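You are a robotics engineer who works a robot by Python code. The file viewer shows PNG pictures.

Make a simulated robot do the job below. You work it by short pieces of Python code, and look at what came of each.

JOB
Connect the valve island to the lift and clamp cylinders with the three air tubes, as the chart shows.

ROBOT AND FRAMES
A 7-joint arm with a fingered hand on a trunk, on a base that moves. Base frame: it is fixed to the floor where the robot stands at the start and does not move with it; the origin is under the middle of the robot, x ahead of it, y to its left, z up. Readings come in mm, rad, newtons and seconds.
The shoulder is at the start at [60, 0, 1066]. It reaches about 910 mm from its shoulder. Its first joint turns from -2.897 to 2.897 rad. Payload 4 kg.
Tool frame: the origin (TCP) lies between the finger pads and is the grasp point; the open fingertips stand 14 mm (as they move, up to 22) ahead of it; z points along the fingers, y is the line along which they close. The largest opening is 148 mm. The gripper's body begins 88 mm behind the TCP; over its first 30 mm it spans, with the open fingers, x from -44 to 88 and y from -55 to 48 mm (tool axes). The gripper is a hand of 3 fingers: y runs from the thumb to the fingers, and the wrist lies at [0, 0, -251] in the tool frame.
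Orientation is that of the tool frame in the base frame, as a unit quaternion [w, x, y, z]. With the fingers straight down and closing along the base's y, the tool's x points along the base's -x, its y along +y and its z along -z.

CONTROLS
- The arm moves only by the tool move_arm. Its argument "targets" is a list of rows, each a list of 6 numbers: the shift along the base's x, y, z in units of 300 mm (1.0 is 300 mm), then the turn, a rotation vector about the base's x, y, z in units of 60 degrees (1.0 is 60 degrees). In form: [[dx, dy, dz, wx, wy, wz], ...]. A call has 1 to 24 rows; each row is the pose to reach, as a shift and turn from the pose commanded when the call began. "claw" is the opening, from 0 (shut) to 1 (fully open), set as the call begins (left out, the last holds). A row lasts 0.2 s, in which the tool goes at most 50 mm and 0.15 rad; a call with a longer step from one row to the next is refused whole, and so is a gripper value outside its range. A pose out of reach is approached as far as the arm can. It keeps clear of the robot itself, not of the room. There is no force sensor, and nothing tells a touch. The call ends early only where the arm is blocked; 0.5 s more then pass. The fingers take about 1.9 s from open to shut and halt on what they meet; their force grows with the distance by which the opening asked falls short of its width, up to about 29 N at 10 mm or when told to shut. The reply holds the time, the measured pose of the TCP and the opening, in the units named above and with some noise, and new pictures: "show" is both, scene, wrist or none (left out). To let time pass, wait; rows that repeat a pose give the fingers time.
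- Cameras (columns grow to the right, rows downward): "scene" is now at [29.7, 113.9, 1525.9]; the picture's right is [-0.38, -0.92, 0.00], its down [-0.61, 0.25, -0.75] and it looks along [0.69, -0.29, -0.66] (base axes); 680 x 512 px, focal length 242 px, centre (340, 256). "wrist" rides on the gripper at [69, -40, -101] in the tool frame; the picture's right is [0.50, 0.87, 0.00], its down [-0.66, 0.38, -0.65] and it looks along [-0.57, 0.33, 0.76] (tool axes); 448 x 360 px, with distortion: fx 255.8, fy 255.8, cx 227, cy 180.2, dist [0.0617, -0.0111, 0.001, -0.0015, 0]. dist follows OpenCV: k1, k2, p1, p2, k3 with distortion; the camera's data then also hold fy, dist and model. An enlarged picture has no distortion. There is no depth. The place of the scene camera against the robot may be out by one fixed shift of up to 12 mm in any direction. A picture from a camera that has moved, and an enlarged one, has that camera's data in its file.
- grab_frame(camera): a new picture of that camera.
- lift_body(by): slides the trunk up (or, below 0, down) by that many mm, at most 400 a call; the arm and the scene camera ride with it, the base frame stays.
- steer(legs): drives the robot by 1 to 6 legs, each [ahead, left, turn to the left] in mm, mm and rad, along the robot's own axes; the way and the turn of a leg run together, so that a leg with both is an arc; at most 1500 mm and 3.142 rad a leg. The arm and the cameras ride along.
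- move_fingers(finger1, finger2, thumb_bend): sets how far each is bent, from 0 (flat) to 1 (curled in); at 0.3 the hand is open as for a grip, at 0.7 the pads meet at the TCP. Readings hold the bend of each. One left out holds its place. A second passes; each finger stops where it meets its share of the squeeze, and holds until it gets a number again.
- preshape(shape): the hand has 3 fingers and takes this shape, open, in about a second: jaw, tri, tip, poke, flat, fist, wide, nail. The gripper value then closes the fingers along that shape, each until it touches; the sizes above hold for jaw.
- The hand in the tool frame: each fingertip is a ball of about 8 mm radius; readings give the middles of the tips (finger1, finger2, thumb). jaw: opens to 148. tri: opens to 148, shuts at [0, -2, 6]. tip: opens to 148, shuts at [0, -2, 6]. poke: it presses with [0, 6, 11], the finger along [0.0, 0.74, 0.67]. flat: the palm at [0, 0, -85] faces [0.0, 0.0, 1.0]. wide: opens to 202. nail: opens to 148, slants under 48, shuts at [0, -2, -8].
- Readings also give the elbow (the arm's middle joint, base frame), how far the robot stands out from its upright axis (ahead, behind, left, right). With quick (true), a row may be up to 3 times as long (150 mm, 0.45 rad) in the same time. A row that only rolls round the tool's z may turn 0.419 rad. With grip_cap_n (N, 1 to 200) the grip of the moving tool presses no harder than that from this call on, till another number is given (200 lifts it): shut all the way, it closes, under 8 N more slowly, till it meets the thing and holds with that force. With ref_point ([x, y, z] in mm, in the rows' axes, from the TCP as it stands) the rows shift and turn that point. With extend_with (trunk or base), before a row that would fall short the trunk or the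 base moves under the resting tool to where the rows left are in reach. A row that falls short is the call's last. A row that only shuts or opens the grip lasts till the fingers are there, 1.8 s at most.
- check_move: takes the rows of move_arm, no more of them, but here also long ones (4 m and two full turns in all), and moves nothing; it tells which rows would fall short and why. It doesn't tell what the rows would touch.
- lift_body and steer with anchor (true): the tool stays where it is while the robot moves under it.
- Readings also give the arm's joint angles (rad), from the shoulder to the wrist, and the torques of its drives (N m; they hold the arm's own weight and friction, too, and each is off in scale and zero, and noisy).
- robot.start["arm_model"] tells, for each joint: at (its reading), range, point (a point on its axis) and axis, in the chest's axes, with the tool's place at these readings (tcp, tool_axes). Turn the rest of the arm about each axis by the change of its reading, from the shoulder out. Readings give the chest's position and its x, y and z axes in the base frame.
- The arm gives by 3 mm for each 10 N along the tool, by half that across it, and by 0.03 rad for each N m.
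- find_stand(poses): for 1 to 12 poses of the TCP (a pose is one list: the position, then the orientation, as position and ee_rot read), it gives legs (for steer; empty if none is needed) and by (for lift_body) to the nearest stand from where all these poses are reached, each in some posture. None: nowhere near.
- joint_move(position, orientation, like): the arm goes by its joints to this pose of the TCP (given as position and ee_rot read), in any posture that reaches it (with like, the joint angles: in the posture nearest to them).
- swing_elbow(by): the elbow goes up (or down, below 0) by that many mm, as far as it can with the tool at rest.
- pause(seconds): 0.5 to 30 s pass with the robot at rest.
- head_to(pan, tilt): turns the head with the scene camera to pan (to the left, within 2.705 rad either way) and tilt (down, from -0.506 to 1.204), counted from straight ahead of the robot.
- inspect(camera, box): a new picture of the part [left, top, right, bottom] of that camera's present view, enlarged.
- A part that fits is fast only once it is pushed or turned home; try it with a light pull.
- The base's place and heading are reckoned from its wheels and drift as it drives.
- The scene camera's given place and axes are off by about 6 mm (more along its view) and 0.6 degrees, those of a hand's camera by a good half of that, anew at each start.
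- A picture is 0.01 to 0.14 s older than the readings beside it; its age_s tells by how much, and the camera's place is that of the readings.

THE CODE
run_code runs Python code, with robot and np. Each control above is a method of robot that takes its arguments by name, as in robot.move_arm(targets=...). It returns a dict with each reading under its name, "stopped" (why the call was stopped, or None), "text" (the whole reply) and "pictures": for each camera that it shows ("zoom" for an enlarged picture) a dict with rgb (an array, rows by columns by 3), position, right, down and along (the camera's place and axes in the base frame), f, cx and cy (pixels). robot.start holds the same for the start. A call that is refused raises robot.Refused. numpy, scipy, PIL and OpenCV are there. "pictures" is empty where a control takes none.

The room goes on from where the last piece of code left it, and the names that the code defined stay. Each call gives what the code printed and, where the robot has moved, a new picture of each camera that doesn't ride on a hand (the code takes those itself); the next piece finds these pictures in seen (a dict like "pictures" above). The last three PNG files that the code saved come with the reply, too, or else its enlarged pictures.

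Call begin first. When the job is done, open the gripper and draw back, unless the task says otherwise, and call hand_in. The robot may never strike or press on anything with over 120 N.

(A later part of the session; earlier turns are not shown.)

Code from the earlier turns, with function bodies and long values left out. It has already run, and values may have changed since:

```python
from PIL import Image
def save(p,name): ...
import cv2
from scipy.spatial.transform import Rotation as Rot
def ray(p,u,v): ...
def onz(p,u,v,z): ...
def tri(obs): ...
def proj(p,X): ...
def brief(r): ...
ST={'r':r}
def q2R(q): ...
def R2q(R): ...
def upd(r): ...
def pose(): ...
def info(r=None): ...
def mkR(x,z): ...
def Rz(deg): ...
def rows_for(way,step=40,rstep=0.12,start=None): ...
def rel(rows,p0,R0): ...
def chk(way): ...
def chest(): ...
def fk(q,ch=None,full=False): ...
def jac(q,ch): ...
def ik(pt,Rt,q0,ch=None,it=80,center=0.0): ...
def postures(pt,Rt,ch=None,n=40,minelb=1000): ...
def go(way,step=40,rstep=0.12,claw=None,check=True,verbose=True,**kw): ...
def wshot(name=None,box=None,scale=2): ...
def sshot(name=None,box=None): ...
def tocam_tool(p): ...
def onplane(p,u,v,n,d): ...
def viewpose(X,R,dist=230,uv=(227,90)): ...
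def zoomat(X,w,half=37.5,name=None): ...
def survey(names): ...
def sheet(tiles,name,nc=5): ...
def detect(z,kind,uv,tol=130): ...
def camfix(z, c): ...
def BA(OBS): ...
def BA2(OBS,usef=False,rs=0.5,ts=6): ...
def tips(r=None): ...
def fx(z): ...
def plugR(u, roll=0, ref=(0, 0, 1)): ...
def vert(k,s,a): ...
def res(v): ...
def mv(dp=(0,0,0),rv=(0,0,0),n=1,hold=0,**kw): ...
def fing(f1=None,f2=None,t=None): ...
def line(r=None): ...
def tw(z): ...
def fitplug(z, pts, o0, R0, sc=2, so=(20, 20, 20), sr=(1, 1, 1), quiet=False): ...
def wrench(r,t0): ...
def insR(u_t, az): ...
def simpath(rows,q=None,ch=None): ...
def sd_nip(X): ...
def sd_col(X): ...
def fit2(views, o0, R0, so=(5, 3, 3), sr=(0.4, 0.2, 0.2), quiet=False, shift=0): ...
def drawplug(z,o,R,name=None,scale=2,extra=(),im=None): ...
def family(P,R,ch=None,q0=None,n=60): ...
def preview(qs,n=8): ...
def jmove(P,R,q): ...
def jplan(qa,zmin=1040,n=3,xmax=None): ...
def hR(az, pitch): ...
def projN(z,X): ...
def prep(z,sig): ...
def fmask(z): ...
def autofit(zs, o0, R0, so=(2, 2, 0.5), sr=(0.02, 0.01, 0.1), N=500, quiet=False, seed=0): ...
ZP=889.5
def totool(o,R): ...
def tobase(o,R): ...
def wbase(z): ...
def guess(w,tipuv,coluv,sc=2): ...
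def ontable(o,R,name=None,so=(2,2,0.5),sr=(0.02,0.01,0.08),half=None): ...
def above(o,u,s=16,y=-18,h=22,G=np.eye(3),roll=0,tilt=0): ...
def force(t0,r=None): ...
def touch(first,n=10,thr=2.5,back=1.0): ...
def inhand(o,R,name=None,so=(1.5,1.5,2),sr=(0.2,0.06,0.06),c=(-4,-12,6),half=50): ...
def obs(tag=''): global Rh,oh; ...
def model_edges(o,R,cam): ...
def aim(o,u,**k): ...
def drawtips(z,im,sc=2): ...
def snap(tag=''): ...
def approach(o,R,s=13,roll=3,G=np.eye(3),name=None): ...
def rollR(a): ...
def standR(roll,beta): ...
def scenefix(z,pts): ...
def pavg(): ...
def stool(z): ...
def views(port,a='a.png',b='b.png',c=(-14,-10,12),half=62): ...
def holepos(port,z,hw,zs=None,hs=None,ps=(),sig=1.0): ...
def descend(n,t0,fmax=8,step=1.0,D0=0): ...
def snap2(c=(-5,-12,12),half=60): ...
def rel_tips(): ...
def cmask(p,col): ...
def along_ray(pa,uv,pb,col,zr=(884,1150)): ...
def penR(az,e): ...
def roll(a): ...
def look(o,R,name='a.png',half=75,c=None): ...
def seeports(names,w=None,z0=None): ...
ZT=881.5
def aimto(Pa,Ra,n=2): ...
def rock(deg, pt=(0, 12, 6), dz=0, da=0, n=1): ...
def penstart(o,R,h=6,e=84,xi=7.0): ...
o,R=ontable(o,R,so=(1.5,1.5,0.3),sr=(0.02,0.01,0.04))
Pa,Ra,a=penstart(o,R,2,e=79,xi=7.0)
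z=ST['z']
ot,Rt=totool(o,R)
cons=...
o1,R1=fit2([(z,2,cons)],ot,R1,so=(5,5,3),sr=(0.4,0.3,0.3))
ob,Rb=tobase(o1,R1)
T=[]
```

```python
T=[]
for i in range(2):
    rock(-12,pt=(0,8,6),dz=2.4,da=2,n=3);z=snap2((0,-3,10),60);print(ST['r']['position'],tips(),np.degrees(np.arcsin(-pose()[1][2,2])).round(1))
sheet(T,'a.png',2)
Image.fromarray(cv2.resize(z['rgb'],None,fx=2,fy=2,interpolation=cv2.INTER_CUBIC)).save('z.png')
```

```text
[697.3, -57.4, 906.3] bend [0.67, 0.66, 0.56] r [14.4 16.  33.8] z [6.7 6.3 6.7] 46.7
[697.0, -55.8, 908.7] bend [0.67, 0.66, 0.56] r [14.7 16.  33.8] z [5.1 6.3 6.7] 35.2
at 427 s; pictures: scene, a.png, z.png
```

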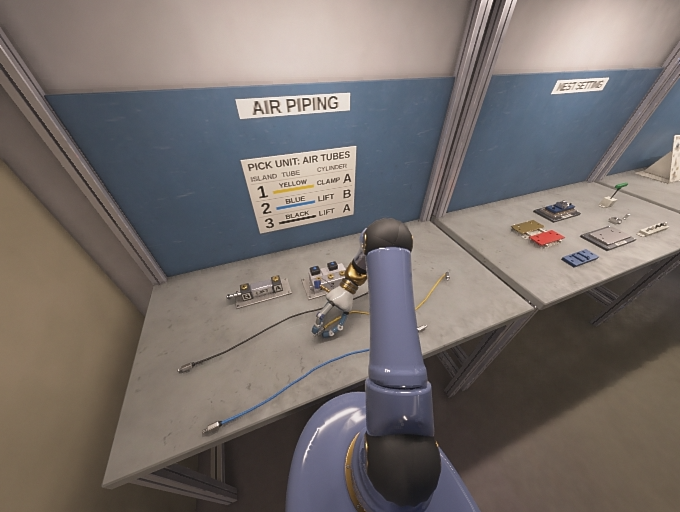

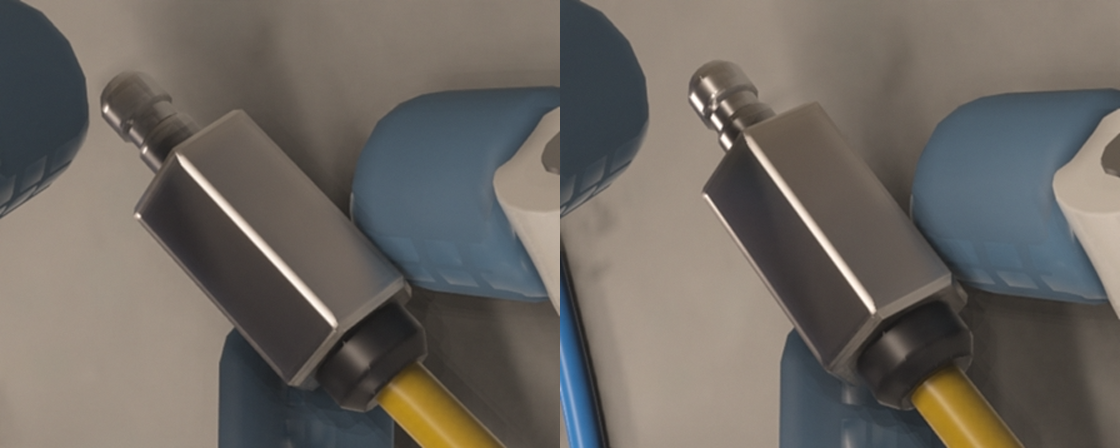

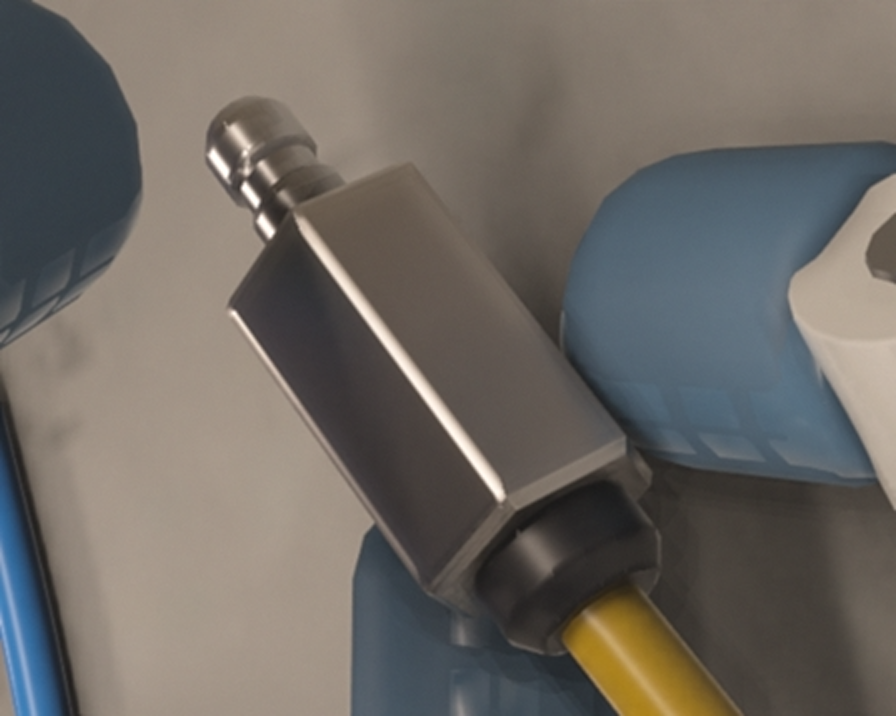

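```python
R2=R1@Rot.from_rotvec([0,-0.45,0]).as_matrix();o2=np.array([0,3,3.])-R2[:,0]*19
cons=[('v',0,0,(413,164)),('v',1,0,(298,212)),('v',2,0,(232,312)),('v',1,1,(504,500)),('v',2,1,(428,588)),('v',0,1,(627,440)),('c',(660,560)),('c',(520,645)),('n',(205,150)),('n',(285,108)),('n',(232,102))]
o2,R2=fit2([(z,2,cons)],o2,R2,so=(5,5,5),sr=(0.4,0.4,0.3))
ob,Rb=tobase(o2,R2);print(ob,Rb[:,0],Rb[:,2],'tip',ob-13*Rb[:,0])
drawplug(z,o2,R2,'z.png')
for t in np.array(ST['r']['fingertips']): print(t,R2.T@(t-o2))
```

```text
o [  0.96 -12.43  14.06] u [-0.016, 0.64, -0.768] n [ 0.03 -0.77 -0.64] tip [  1.16 -20.75  24.05] sd [0.49 0.25 0.86] [1.47 0.86 0.63] shift [0. 0. 0.] 
 res [-1.1 -0.3 -1.2 -0.7 -1.1 -0.8  1.4 -0.   0.6  1.6  0.4  0.4  1.2  0.7  1.2 -0.1  1.1]
[691.37 -37.99 910.76] [ 0.33 -0.94 -0.08] [ 0.06 -0.06  1.  ] tip [687.03 -25.78 911.81]
[12.2  8.2  5.1] [19.91 11.91 -9.71]
[-13.    9.4   6.3] [ 20.15 -13.22 -12.28]
[ -0.3 -33.8   6.7] [-8.   -2.12 21.07]
at 427 s; pictures: z.png
```

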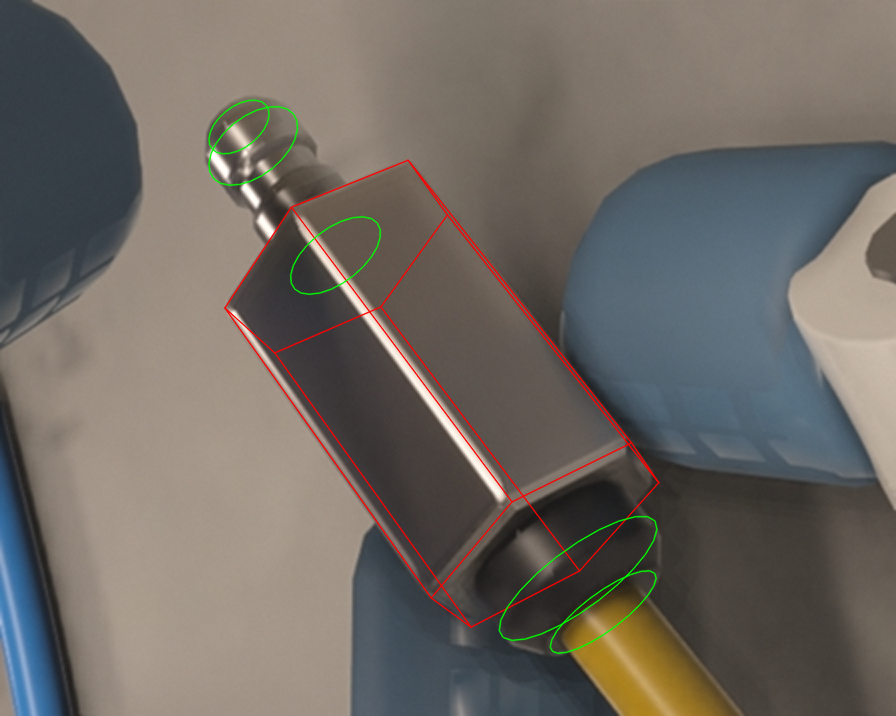

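```python
T=[]
rock(-10,pt=(0,8,6),dz=1.0,da=0,n=3);z=snap2((0,-3,10),60);print(ST['r']['position'],tips(),np.degrees(np.arcsin(-pose()[1][2,2])).round(1))
for b in (0.60,0.62,0.635):
    fing(t=b);z=snap2((0,-3,10),60);print(tips())
sheet(T,'a.png',2)
```

```text
[697.2, -57.5, 908.6] bend [0.67, 0.66, 0.56] r [13.4 14.9 33.8] z [5.5 5.8 6.7] 25.2
bend [0.66, 0.66, 0.6] r [16.2 15.3 26.9] z [6.2 6.3 6.4]
bend [0.66, 0.66, 0.62] r [16.2 16.  23.3] z [6.2 5.9 6.3]
bend [0.66, 0.66, 0.63] r [16.2 16.  20.5] z [6.2 5.9 5.4]
at 431 s; pictures: scene, a.png
```

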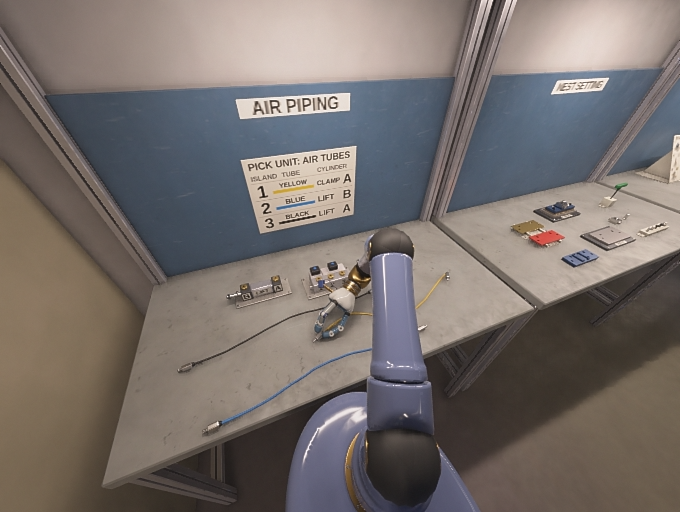

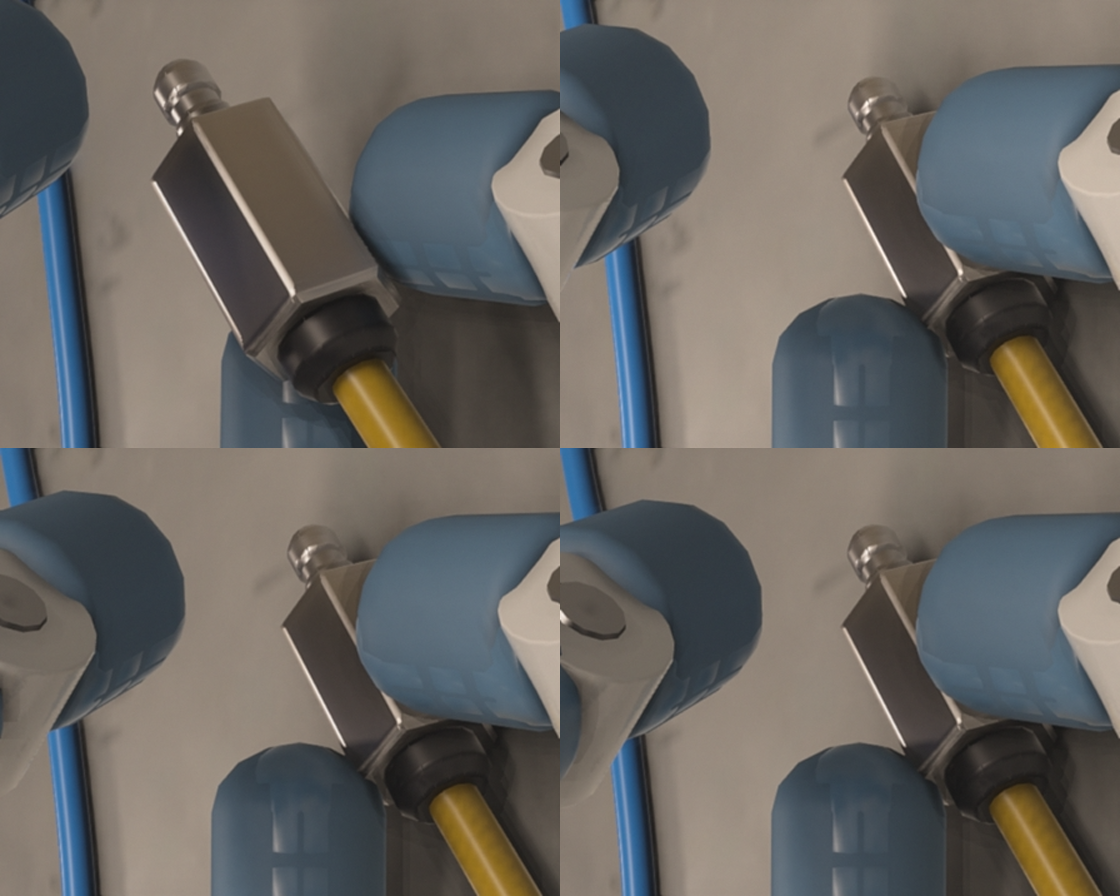

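```python
Image.fromarray(cv2.resize(z['rgb'],None,fx=2,fy=2,interpolation=cv2.INTER_CUBIC)).save('z.png')
w=wshot('w.png')
print(ST['r']['text'])
```

```text
time_s: 431.3
position: [697.3, -57.7, 908.7]
ee_rot: [-0.527, 0.831, 0.15, -0.096]
opening: 16.7
shape: fingers
bend: [0.66, 0.66, 0.63]
fingertips: [[14.1, 7.9, 6.2], [-13.6, 8.4, 5.9], [0.3, -20.5, 5.4]]
joint angles: [0.447, 1.045, 0.077, 1.518, 0.59, 1.56, 0.408]
joint torques: [0.18, -18.5, 0.56, -3.54, 0.4, 0.79, -0.04]
elbow: [586.1, -182.2, 1266.1]
trunk travel left (down, up): [-566.0, 24.0]
robot x, y, heading: [259.7, -17.8, -0.103]
stands out: [600.0, 325.0, 311.0, 273.0]
chest position: [262.0, -18.2, 1130.1]
chest axes: [[0.995, -0.0998, -0.0001], [0.0998, 0.995, 0.0], [0.0001, 0.0, 1.0]]
head pan, tilt: [-0.391, 0.726]
at 431 s; pictures: z.png, w.png
```

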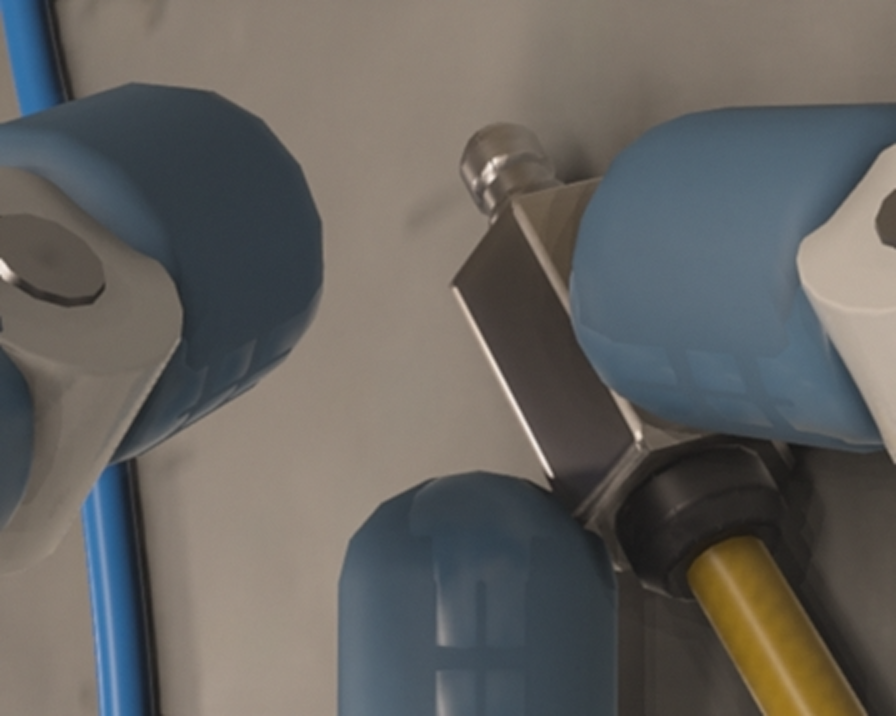

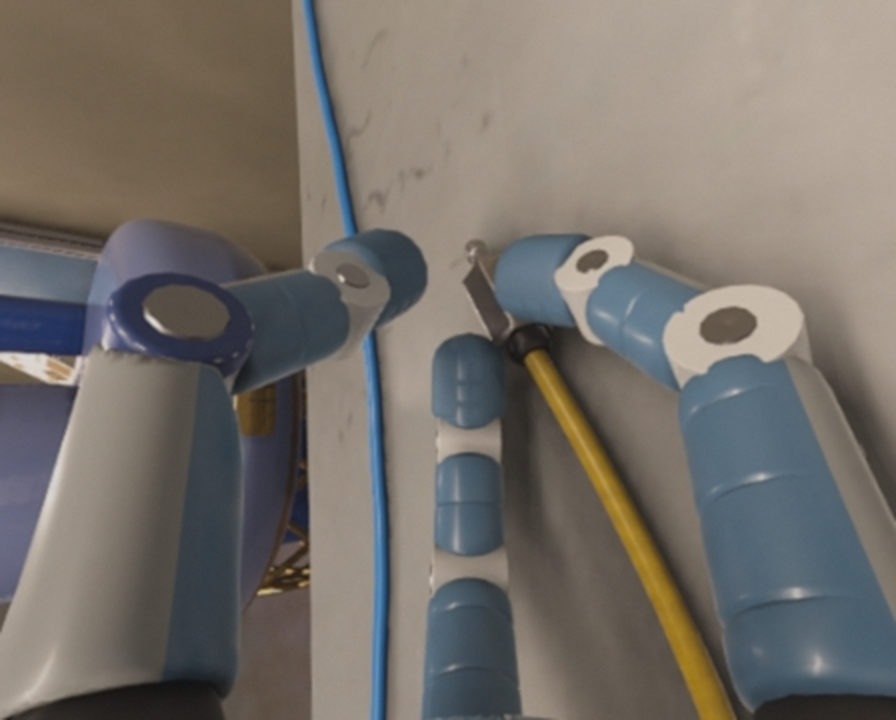

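```python
ot,Rt=totool(np.array([691.4,-38,ZP]),plugR(-a))
cons=[('v',1,0,(512,200)),('v',2,0,(455,287)),('v',1,1,(640,440)),('v',2,1,(578,517)),('c',(783,520)),('c',(650,590)),('n',(460,165)),('n',(530,130))]
o3,R3=fit2([(z,2,cons)],ot,Rt,so=(8,8,8),sr=(0.2,0.2,0.3))
ob,Rb=tobase(o3,R3);print(ob,Rb[:,0],Rb[:,2],'tip',ob-13*Rb[:,0])
for t in np.array(ST['r']['fingertips']): print(t,R3.T@(t-o3))
print(robot.start.keys())
print(robot.start['text'][:3000])
```

```text
o [-0.17  6.79 31.3 ] u [-0.014, 0.406, -0.914] n [-0.   -0.91 -0.41] tip [ 0.01  1.52 43.18] sd [0.71 0.52 1.4 ] [1.76 0.97 0.75] shift [0. 0. 0.] 
 res [-0.4 -0.4 -1.1 -0.6  1.   0.2 -1.2  2.1  0.   1.2  0.9  0.4]
[688.2  -33.96 889.22] [ 0.34 -0.94  0.02] [-0.01  0.02  1.  ] tip [683.82 -21.72 888.93]
[14.1  7.9  6.2] [23.19 14.63  9.12]
[-13.6   8.4   5.9] [ 24.06 -13.06   8.88]
[  0.3 -20.5   5.4] [12.6   0.77 35.45]
dict_keys(['stopped', 'text', 'time_s', 'position', 'ee_rot', 'opening', 'shape', 'bend', 'fingertips', 'joint angles', 'joint torques', 'elbow', 'trunk travel left (down, up)', 'robot x, y, heading', 'stands out', 'chest position', 'chest axes', 'head pan, tilt', 'pictures', 'arm_model'])
time_s: 0.0
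position: [183.1, -269.3, 1176.9]
ee_rot: [0.0, 0.0, 1.0, 0.0]
opening: 148.0
shape: jaw
bend: [0.3, 0.3, 0.3]
fingertips: [[71.5, 40.3, 5.3], [-70.9, 40.6, 7.0], [0.0, -81.9, 5.8]]
joint angles: [0.178, -0.286, -0.745, 1.798, -0.192, 1.557, -2.47]
joint torques: [0.22, -1.69, 0.82, -6.45, -0.09, -0.03, -0.03]
elbow: [-12.6, -11.9, 1397.3]
trunk travel left (down, up): [-501.0, 89.0]
robot x, y, heading: [-1.1, -0.4, -0.0]
stands out: [266.0, 285.0, 311.0, 361.0]
chest position: [-0.1, -0.1, 1065.9]
chest axes: [[1.0, 0.0, 0.0], [0.0, 1.0, 0.0], [0.0, 0.0, 1.0]]
head pan, tilt: [-0.391, 0.726]
at 431 s; pictures: none, as the robot has not moved
```

```python
o,R=ob.copy(),plugR(np.r_[Rb[:2,0],0]);o[2]=ZP
mv([0,0,30],n=3)
P,Rp,a=penstart(o,R,25,e=76,xi=7)
go([(P,Rp)])
upd(robot.preshape(shape='jaw'));fing(0.625,0.625,0.635);print(tips())
o,R=ontable(o,R,'z.png')
```

```text
t 434.3 pos [694.9, -53.1, 925.7] x [0.943, 0.334, 0.001] z [-0.083, 0.237, -0.968] open 16.7 stop None
  J [0.045, 0.482, -0.086, 2.047, 0.361, 0.787, 0.73] elbow [506.0, -53.6, 1410.0] base [259.7, -17.8, -0.103] chestz 1130.1
bend [0.43, 0.43, 0.6] r [56.1 56.3 48.5] z [11.6 10.9 12.5]
o [686.85 -33.01 890.04] u [0.321, -0.947, -0.003] n [-0.01 -0.01  1.  ] tip [682.68 -20.69 890.08] score 86.5
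at 437 s; pictures: scene, z.png
```

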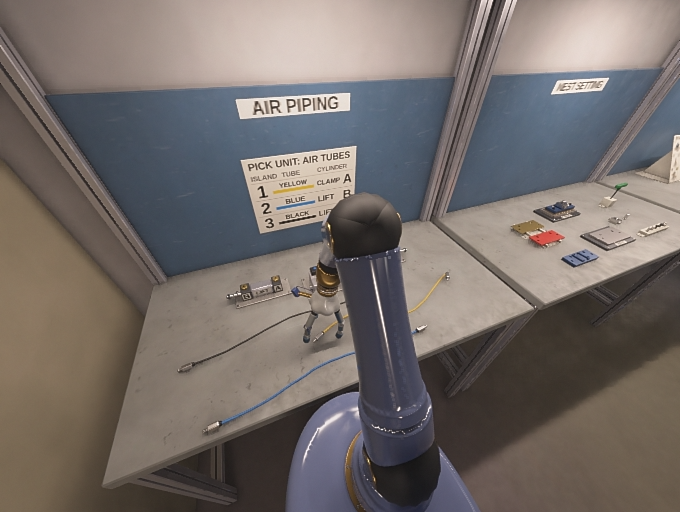

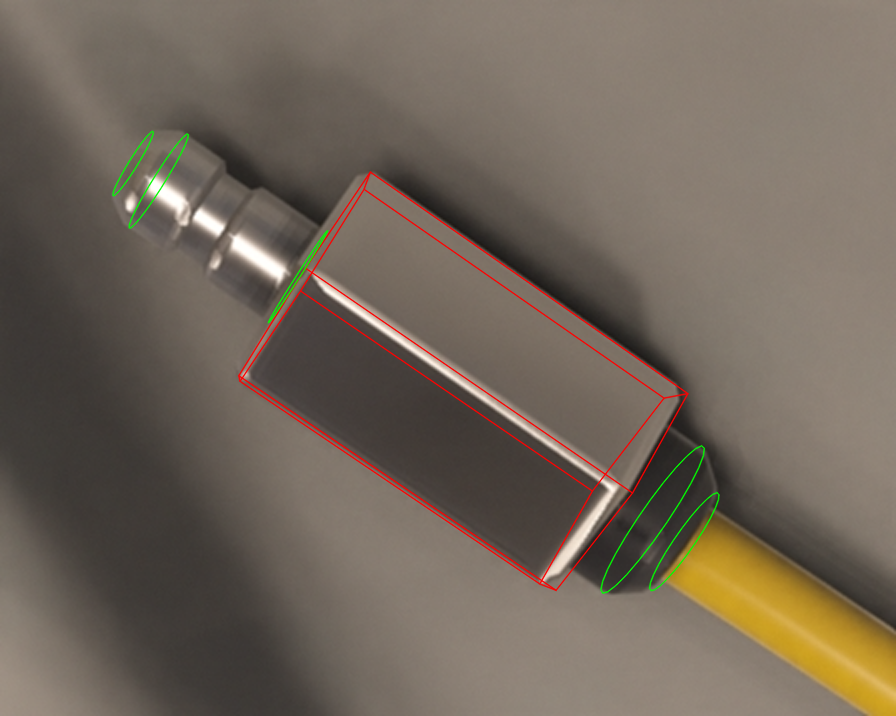

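```python
upd(robot.pause(seconds=0.5));print(tips())
upd(robot.pause(seconds=1.5));print(tips())
fing(0.625,0.625,0.635);print(tips())
upd(robot.pause(seconds=0.5));print(tips())
w=wshot('w.png')
```

```text
bend [0.49, 0.49, 0.63] r [46.3 45.2 34.5] z [10.5 11.2 11.7]
bend [0.6, 0.6, 0.63] r [25.7 24.7 21.1] z [7.9 8.4 6.1]
bend [0.62, 0.62, 0.63] r [23.2 23.3 21.1] z [5.8 5.8 6.1]
bend [0.62, 0.62, 0.63] r [23.2 23.3 21.1] z [5.8 5.8 6.1]
at 440 s; pictures: scene, w.png
```

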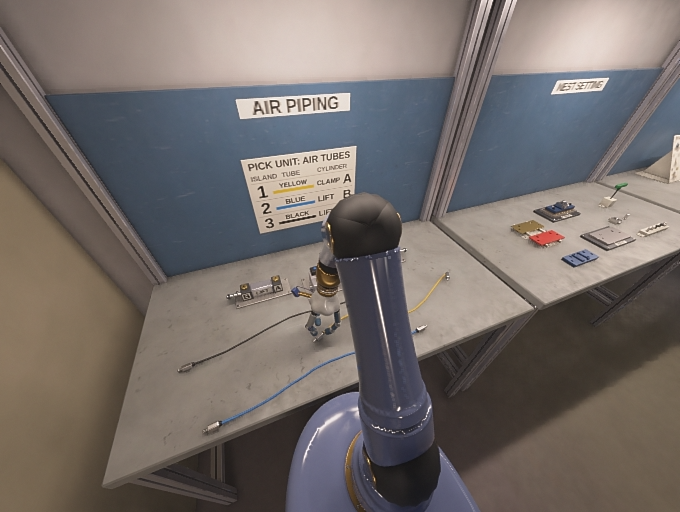

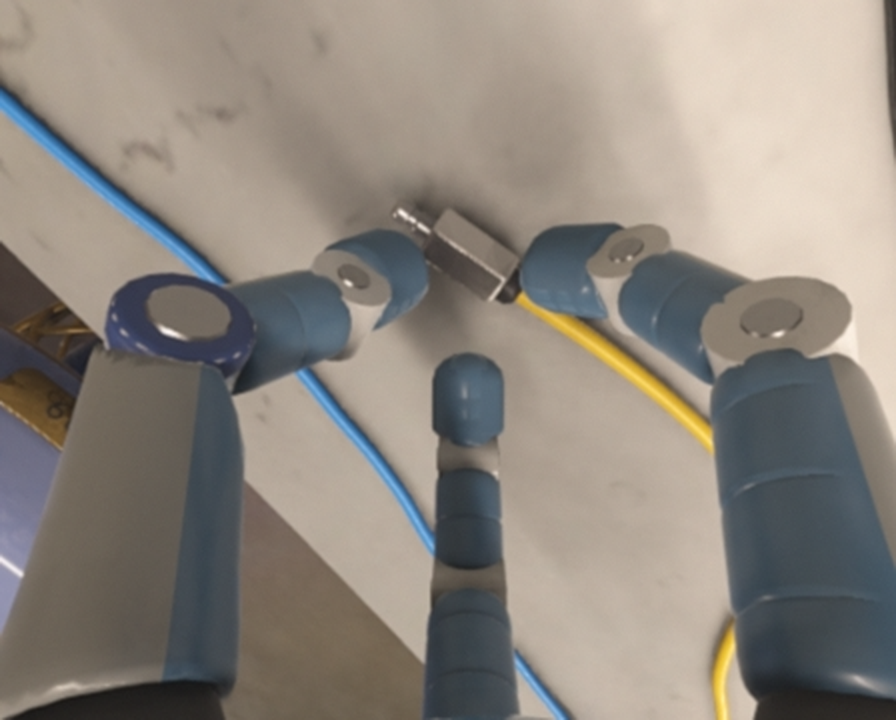

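```python
def penstart(o,R,h=6,e=76,xi=7.0,rt_=21.0):
    a=-R[:,0].copy();a[2]=0;a/=np.linalg.norm(a);Rp=penR(np.degrees(np.arctan2(a[1],a[0])),e)
    th=np.array([o[0],o[1],ZT])+a*xi+[0,0,18.9+h]
    return th-Rp@np.array([0,-rt_,6]),Rp,a
def elev(): return np.degrees(np.arcsin(-pose()[1][2,2])).round(1)
def pairz():
    P,R=pavg();t=np.array(ST['r']['fingertips']);return (P+R@t[:2].mean(0))[2]-ZT
def thumbrel(o,R):
    P,Rt=pavg();t=np.array(ST['r']['fingertips']);return [(R.T@(P+Rt@x-o)).round(1).tolist() for x in t]
o[2]=ZP
P,Rp,a=penstart(o,R,6);aimto(P,Rp,3)
o,R=ontable(o,R,None);print(thumbrel(o,R))
T=[];snap2((0,-3,14),60)
o[2]=ZP;P,Rp,a=penstart(o,R,2);aimto(P,Rp,2);print(thumbrel(o,R),pairz());snap2((0,-3,12),60)
t0=np.array(ST['r']['joint torques'])
for i in range(2):
    mv(a*0.5+[0,0,-2.6],n=2);print(thumbrel(o,R),pairz(),tips());snap2((0,-3,10),60)
sheet(T,'a.png',2)
```

```text
o [687.88 -31.56 889.67] u [0.331, -0.944, -0.001] n [-0.04 -0.02  1.  ] tip [683.57 -19.29 889.68] score 64.9
[[24.6, 19.2, 8.0], [23.2, -21.3, 10.3], [-7.7, -0.0, 16.5]]
[[24.1, 19.5, 5.2], [22.7, -21.1, 7.3], [-8.1, 0.2, 13.8]] 14.180311170847745
[[25.6, 20.1, 2.9], [24.2, -20.5, 5.1], [-6.6, 0.8, 11.6]] 11.951574492403324 bend [0.62, 0.62, 0.63] r [23.2 23.3 21.1] z [5.8 5.8 6.1]
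[[24.2, 19.2, 0.2], [22.8, -21.3, 2.4], [-7.9, -0.0, 8.9]] 9.257353613839541 bend [0.62, 0.62, 0.63] r [23.2 23.3 21.1] z [5.8 5.8 6.1]
at 444 s; pictures: scene, a.png
```

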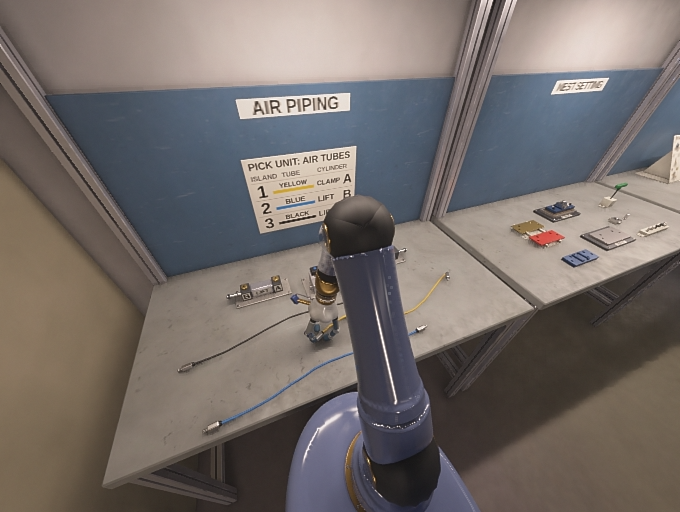

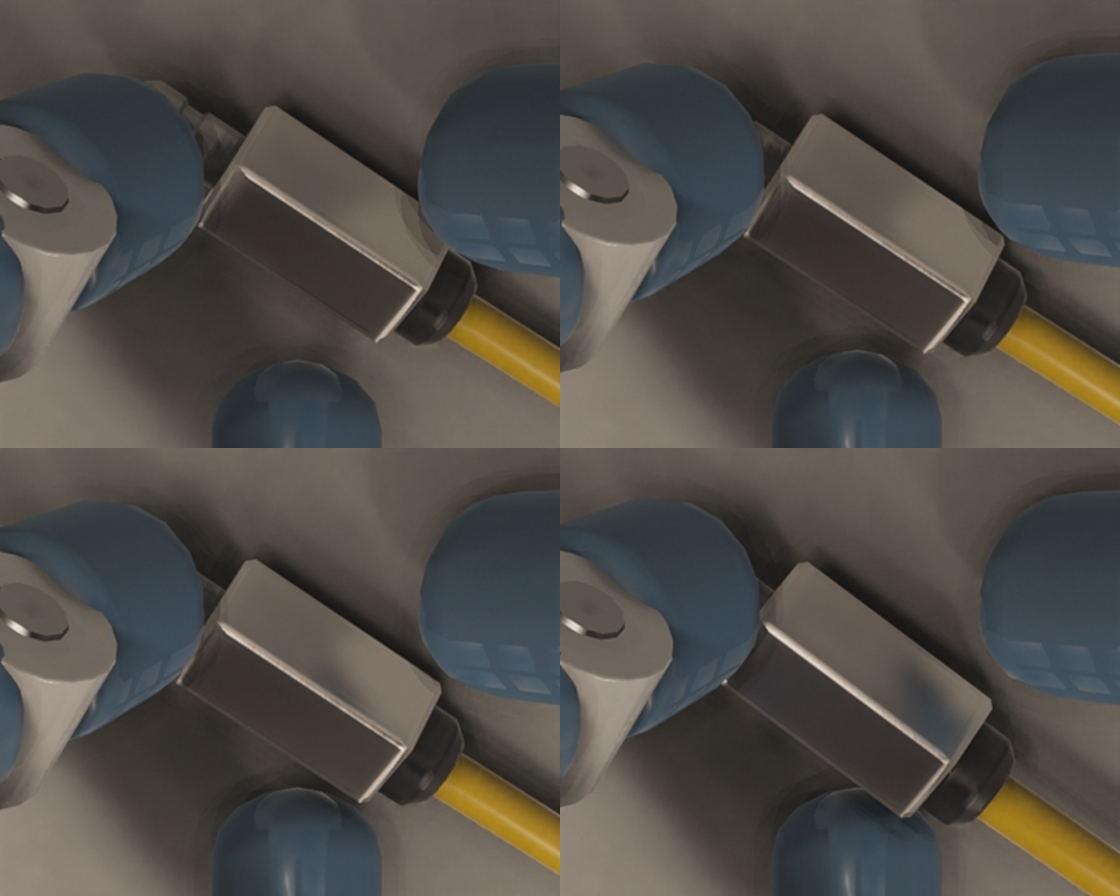

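```python
T=[]
mv(a*0.2+[0,0,-1.2],n=2);print(thumbrel(o,R),pairz(),tips());snap2((0,-3,10),60)
fing(0.665,0.665);print(tips());snap2((0,-3,10),60)
upd(robot.pause(seconds=0.5));print(tips());z=snap2((0,-3,10),60)
sheet(T,'a.png',2)
```

```text
[[23.9, 18.6, -0.9], [22.6, -20.8, 2.0], [-7.1, 0.1, 9.0]] 8.490508536413358 bend [0.62, 0.62, 0.63] r [22.3 23.3 20.2] z [6.6 5.8 5.4]
bend [0.65, 0.63, 0.64] r [16.3 19.9 21. ] z [6.9 7.3 6.9]
bend [0.65, 0.63, 0.64] r [16.3 19.9 21. ] z [6.9 7.3 6.9]
at 447 s; pictures: scene, a.png
```

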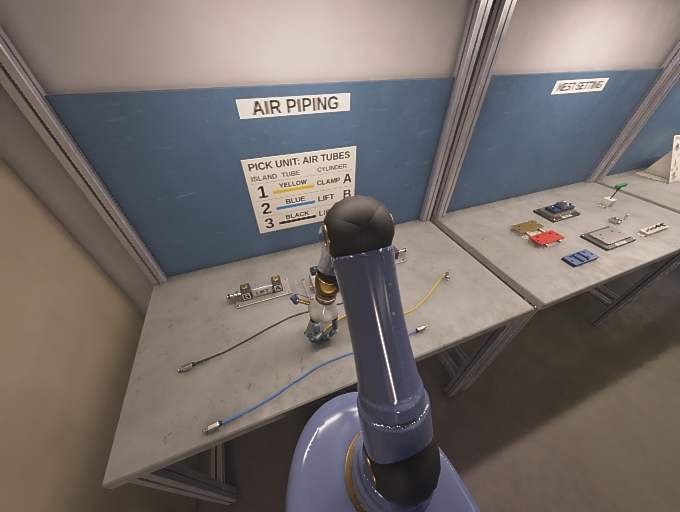

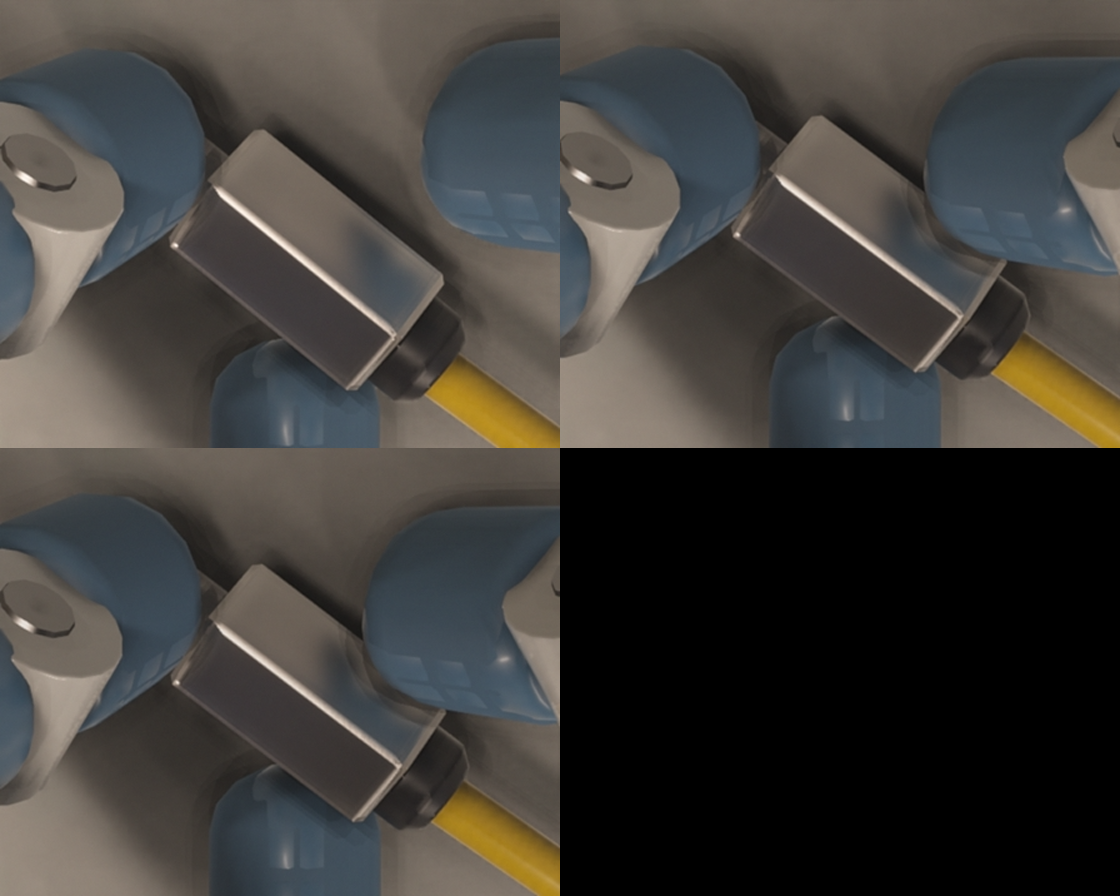

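```python
def fitT(z,cons,o0,R0,sc=1.25,off=(0,0),name='z.png',**kw):
    cons=[c[:-1]+((c[-1][0]-off[0],c[-1][1]-off[1]),) for c in cons]
    k=dict(so=(5,5,5),sr=(0.4,0.4,0.3));k.update(kw)
    o_,R_=fit2([(z,sc,cons)],o0,R0,**k)
    ob,Rb=tobase(o_,R_);print('base',ob,Rb[:,0],Rb[:,2],'tip',ob-13*Rb[:,0])
    for t in np.array(ST['r']['fingertips']): print('  tip',t,'in plug',R_.T@(t-o_))
    if name: drawplug(z,o_,R_,name)
    return o_,R_
cons=[('v',0,0,(258,565)),('v',1,0,(213,621)),('v',2,0,(175,682)),('v',1,1,(399,766)),('v',2,1,(358,819)),('v',0,1,(445,712)),('c',(467,760)),('c',(410,828))]
o4,R4=fitT(z,cons,o1,R1,off=(0,448))
```

```text
o [ -1.09 -10.03  15.28] u [0.029, 0.895, -0.444] n [-0.04 -0.44 -0.9 ] tip [ -1.46 -21.67  21.06] sd [0.6  0.51 0.88] [1.99 1.73 1.16] shift [0. 0. 0.] 
 res [ 0.8  0.6 -0.9 -0.1  0.1 -0.3  0.5  0.3 -0.4  1.1  0.2 -1.3  0.3  0.3]
base [686.51 -33.48 886.47] [ 0.34 -0.91  0.21] [-0.11  0.18  0.98] tip [682.03 -21.59 883.74]
  tip [14.1  8.1  6.9] in plug [20.4  14.57 -1.17]
  tip [-17.4   9.6   7.3] in plug [ 20.66 -16.96  -0.87]
  tip [ -0.1 -21.    6.9] in plug [-6.07  1.68 12.32]
at 447 s; pictures: z.png
```

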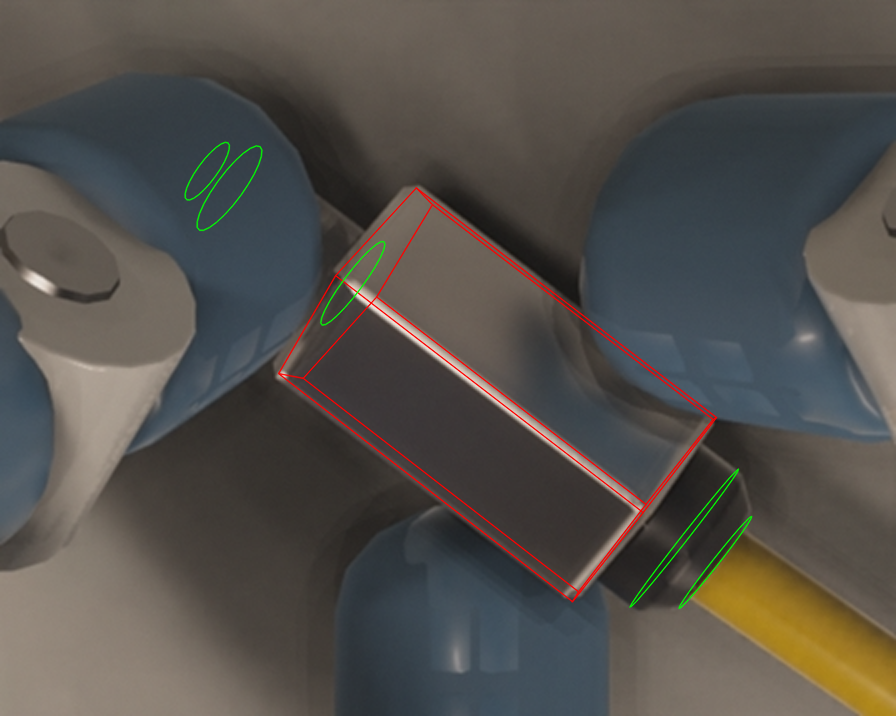

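```python
T=[]
fing(0.63,0.63);print(tips(),elev(),pairz())
rock(3.5,pt=(0,-21,6),dz=-0.3,n=2);print(tips(),elev(),pairz());snap2((0,-3,10),60)
mv([0,0,-0.8],n=2);print(tips(),elev(),pairz());z=snap2((0,-3,10),60)
sheet(T,'a.png',2)
```

```text
bend [0.65, 0.63, 0.65] r [17.5 21.2 20. ] z [7.5 5.5 6.7] 75.7 8.784783402826406
bend [0.63, 0.63, 0.63] r [19.9 21.5 21. ] z [6.7 6.1 6.3] 79.4 9.632185830308345
bend [0.64, 0.63, 0.63] r [17.5 21.5 22.2] z [6.  6.1 5.6] 79.5 8.760163409226152
at 451 s; pictures: scene, a.png
```

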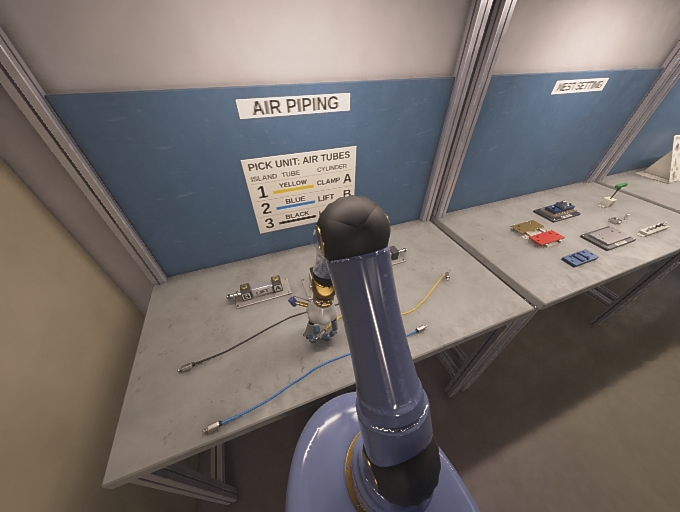

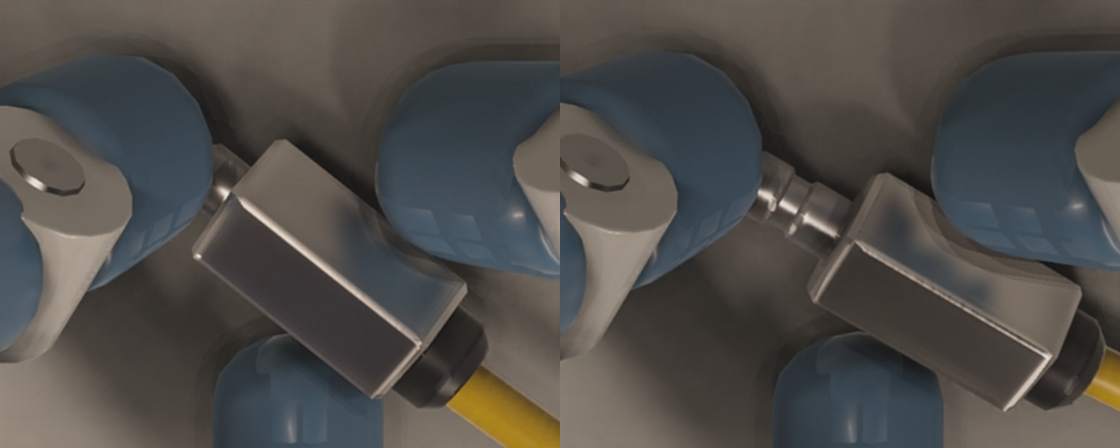

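```python
mv([0,0,28],n=3)
upd(robot.preshape(shape='jaw'));fing(0.66,0.66,0.57);upd(robot.pause(seconds=2.5));fing(0.66,0.66,0.57);print(tips())
o=o-a*9
o,R=ontable(o,R,'z.png',so=(4,3,0.5),sr=(0.02,0.01,0.1))
```

```text
bend [0.66, 0.66, 0.56] r [15.8 16.3 33.4] z [6.1 6.  6.5]
o [689.36 -41.81 889.32] u [0.403, -0.915, 0.003] n [-0.03 -0.01  1.  ] tip [684.12 -29.91 889.28] score 41.4
at 458 s; pictures: scene, z.png
```

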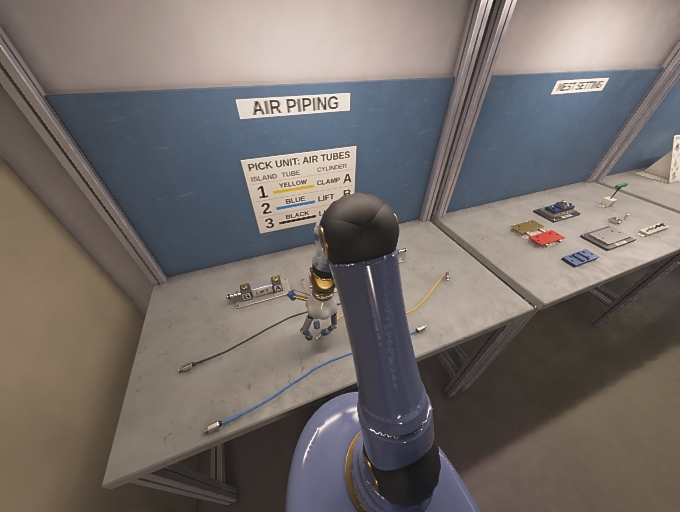

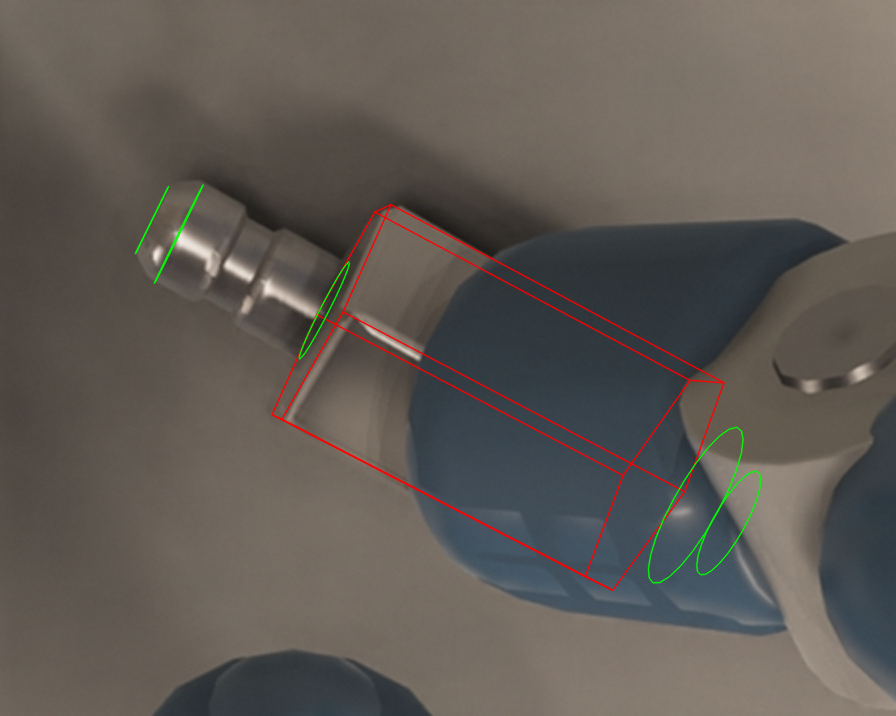

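```python
o[2]=ZP;R=plugR(np.r_[R[:2,0],0])
P,Rp,a=penstart(o,R,12,76,7,33);aimto(P,Rp,4)
o,R=ontable(o,R,None);o[2]=ZP;R=plugR(np.r_[R[:2,0],0]);print(thumbrel(o,R))
P,Rp,a=penstart(o,R,5,76,7,33);aimto(P,Rp,3)
o,R=ontable(o,R,'z.png');o[2]=ZP;R=plugR(np.r_[R[:2,0],0]);print(thumbrel(o,R),pairz(),elev())
T=[];snap2((0,-7,12),65)
t0=np.array(ST['r']['joint torques'])
sheet(T,'a.png',2)
```

```text
o [690.87 -41.72 889.76] u [0.392, -0.92, 0.005] n [-0.01  0.    1.  ] tip [685.78 -29.77 889.7 ] score 65.4
[[32.6, 13.2, 11.2], [32.5, -14.3, 11.6], [-8.1, -0.9, 20.8]]
o [690.8  -41.93 889.97] u [0.389, -0.921, 0.002] n [-0.01 -0.    1.  ] tip [685.74 -29.96 889.94] score 60.8
[[32.4, 14.6, 6.3], [31.9, -12.9, 6.5], [-8.4, 1.1, 16.1]] 14.374041651255652 75.8
at 460 s; pictures: scene, z.png, a.png
```

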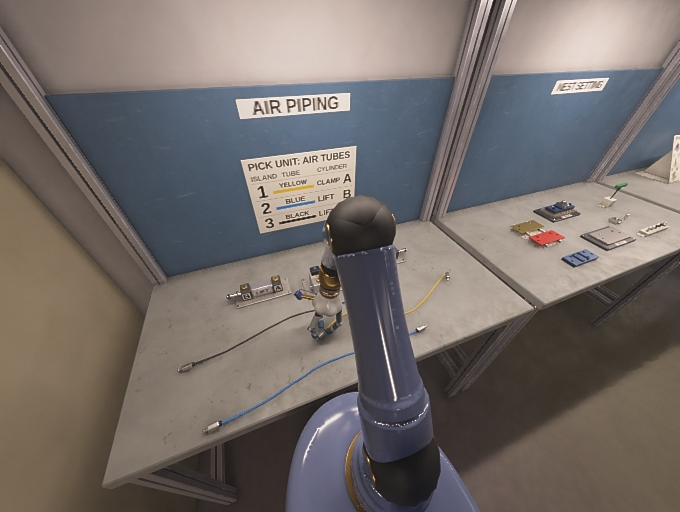

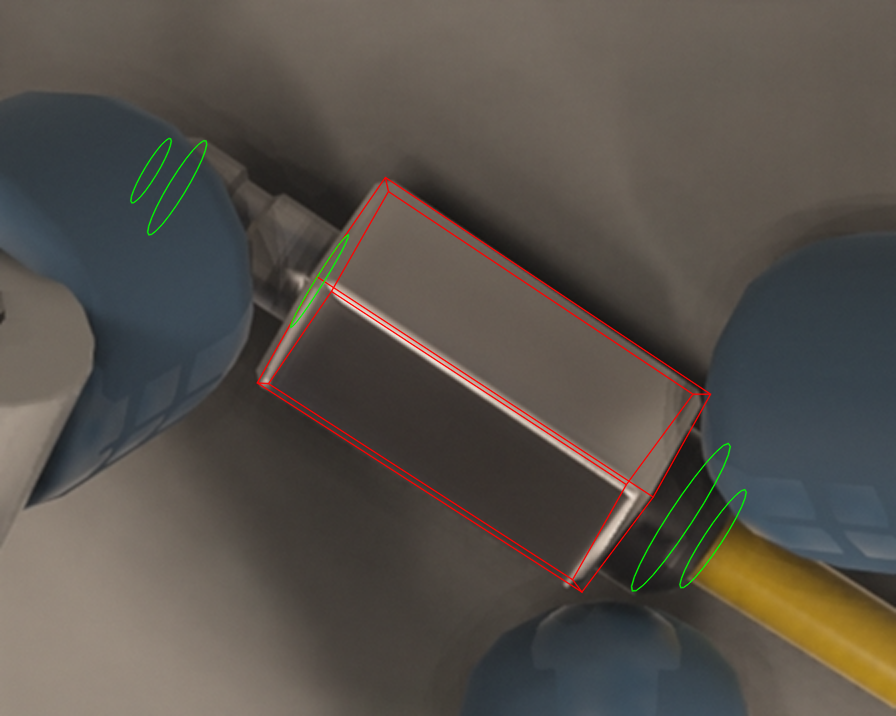

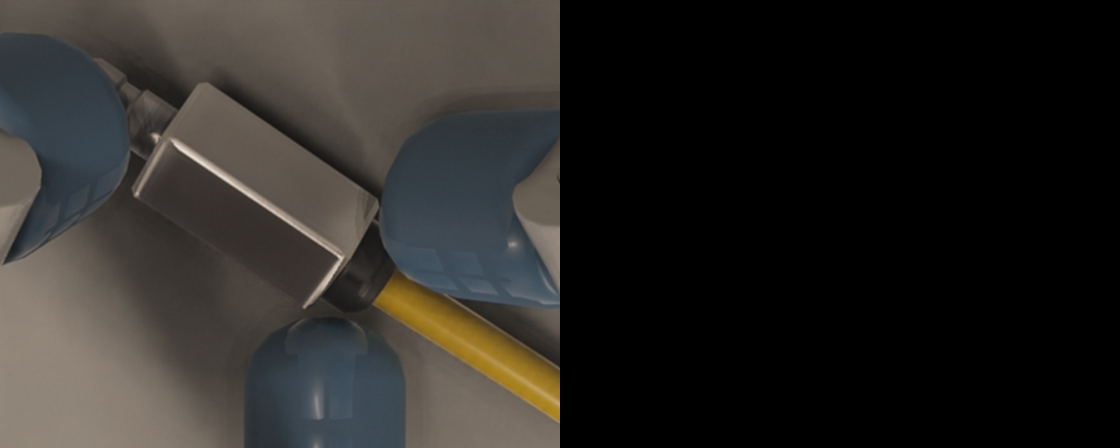

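```python
T=[]
mv(R[:,0]*0.8-R[:,1]*0.7+[0,0,-3],n=3);print(thumbrel(o,R),pairz(),force(t0));snap2((0,-7,12),65)
mv([0,0,-2.2],n=2);print(thumbrel(o,R),pairz(),force(t0));snap2((0,-7,12),65)
mv([0,0,-1.4],n=2);print(thumbrel(o,R),pairz(),force(t0),tips());snap2((0,-7,12),65)
sheet(T,'a.png',2)
```

```text
[[33.0, 13.6, 3.0], [32.5, -13.9, 3.1], [-7.8, 0.1, 12.8]] 11.03890764801497 [-0.05  0.04 -0.23]
[[33.1, 12.8, 0.9], [32.5, -14.7, 1.1], [-7.7, -0.7, 10.8]] 9.019942282765442 [-0.3   0.02 -0.41]
[[33.0, 13.0, 0.4], [31.4, -13.0, 1.4], [-7.9, -0.5, 10.1]] 8.888591459381814 [ 0.44 -0.55  1.73] bend [0.66, 0.66, 0.56] r [15.8 14.4 33.4] z [6.1 5.4 6.5]
at 463 s; pictures: scene, a.png
```

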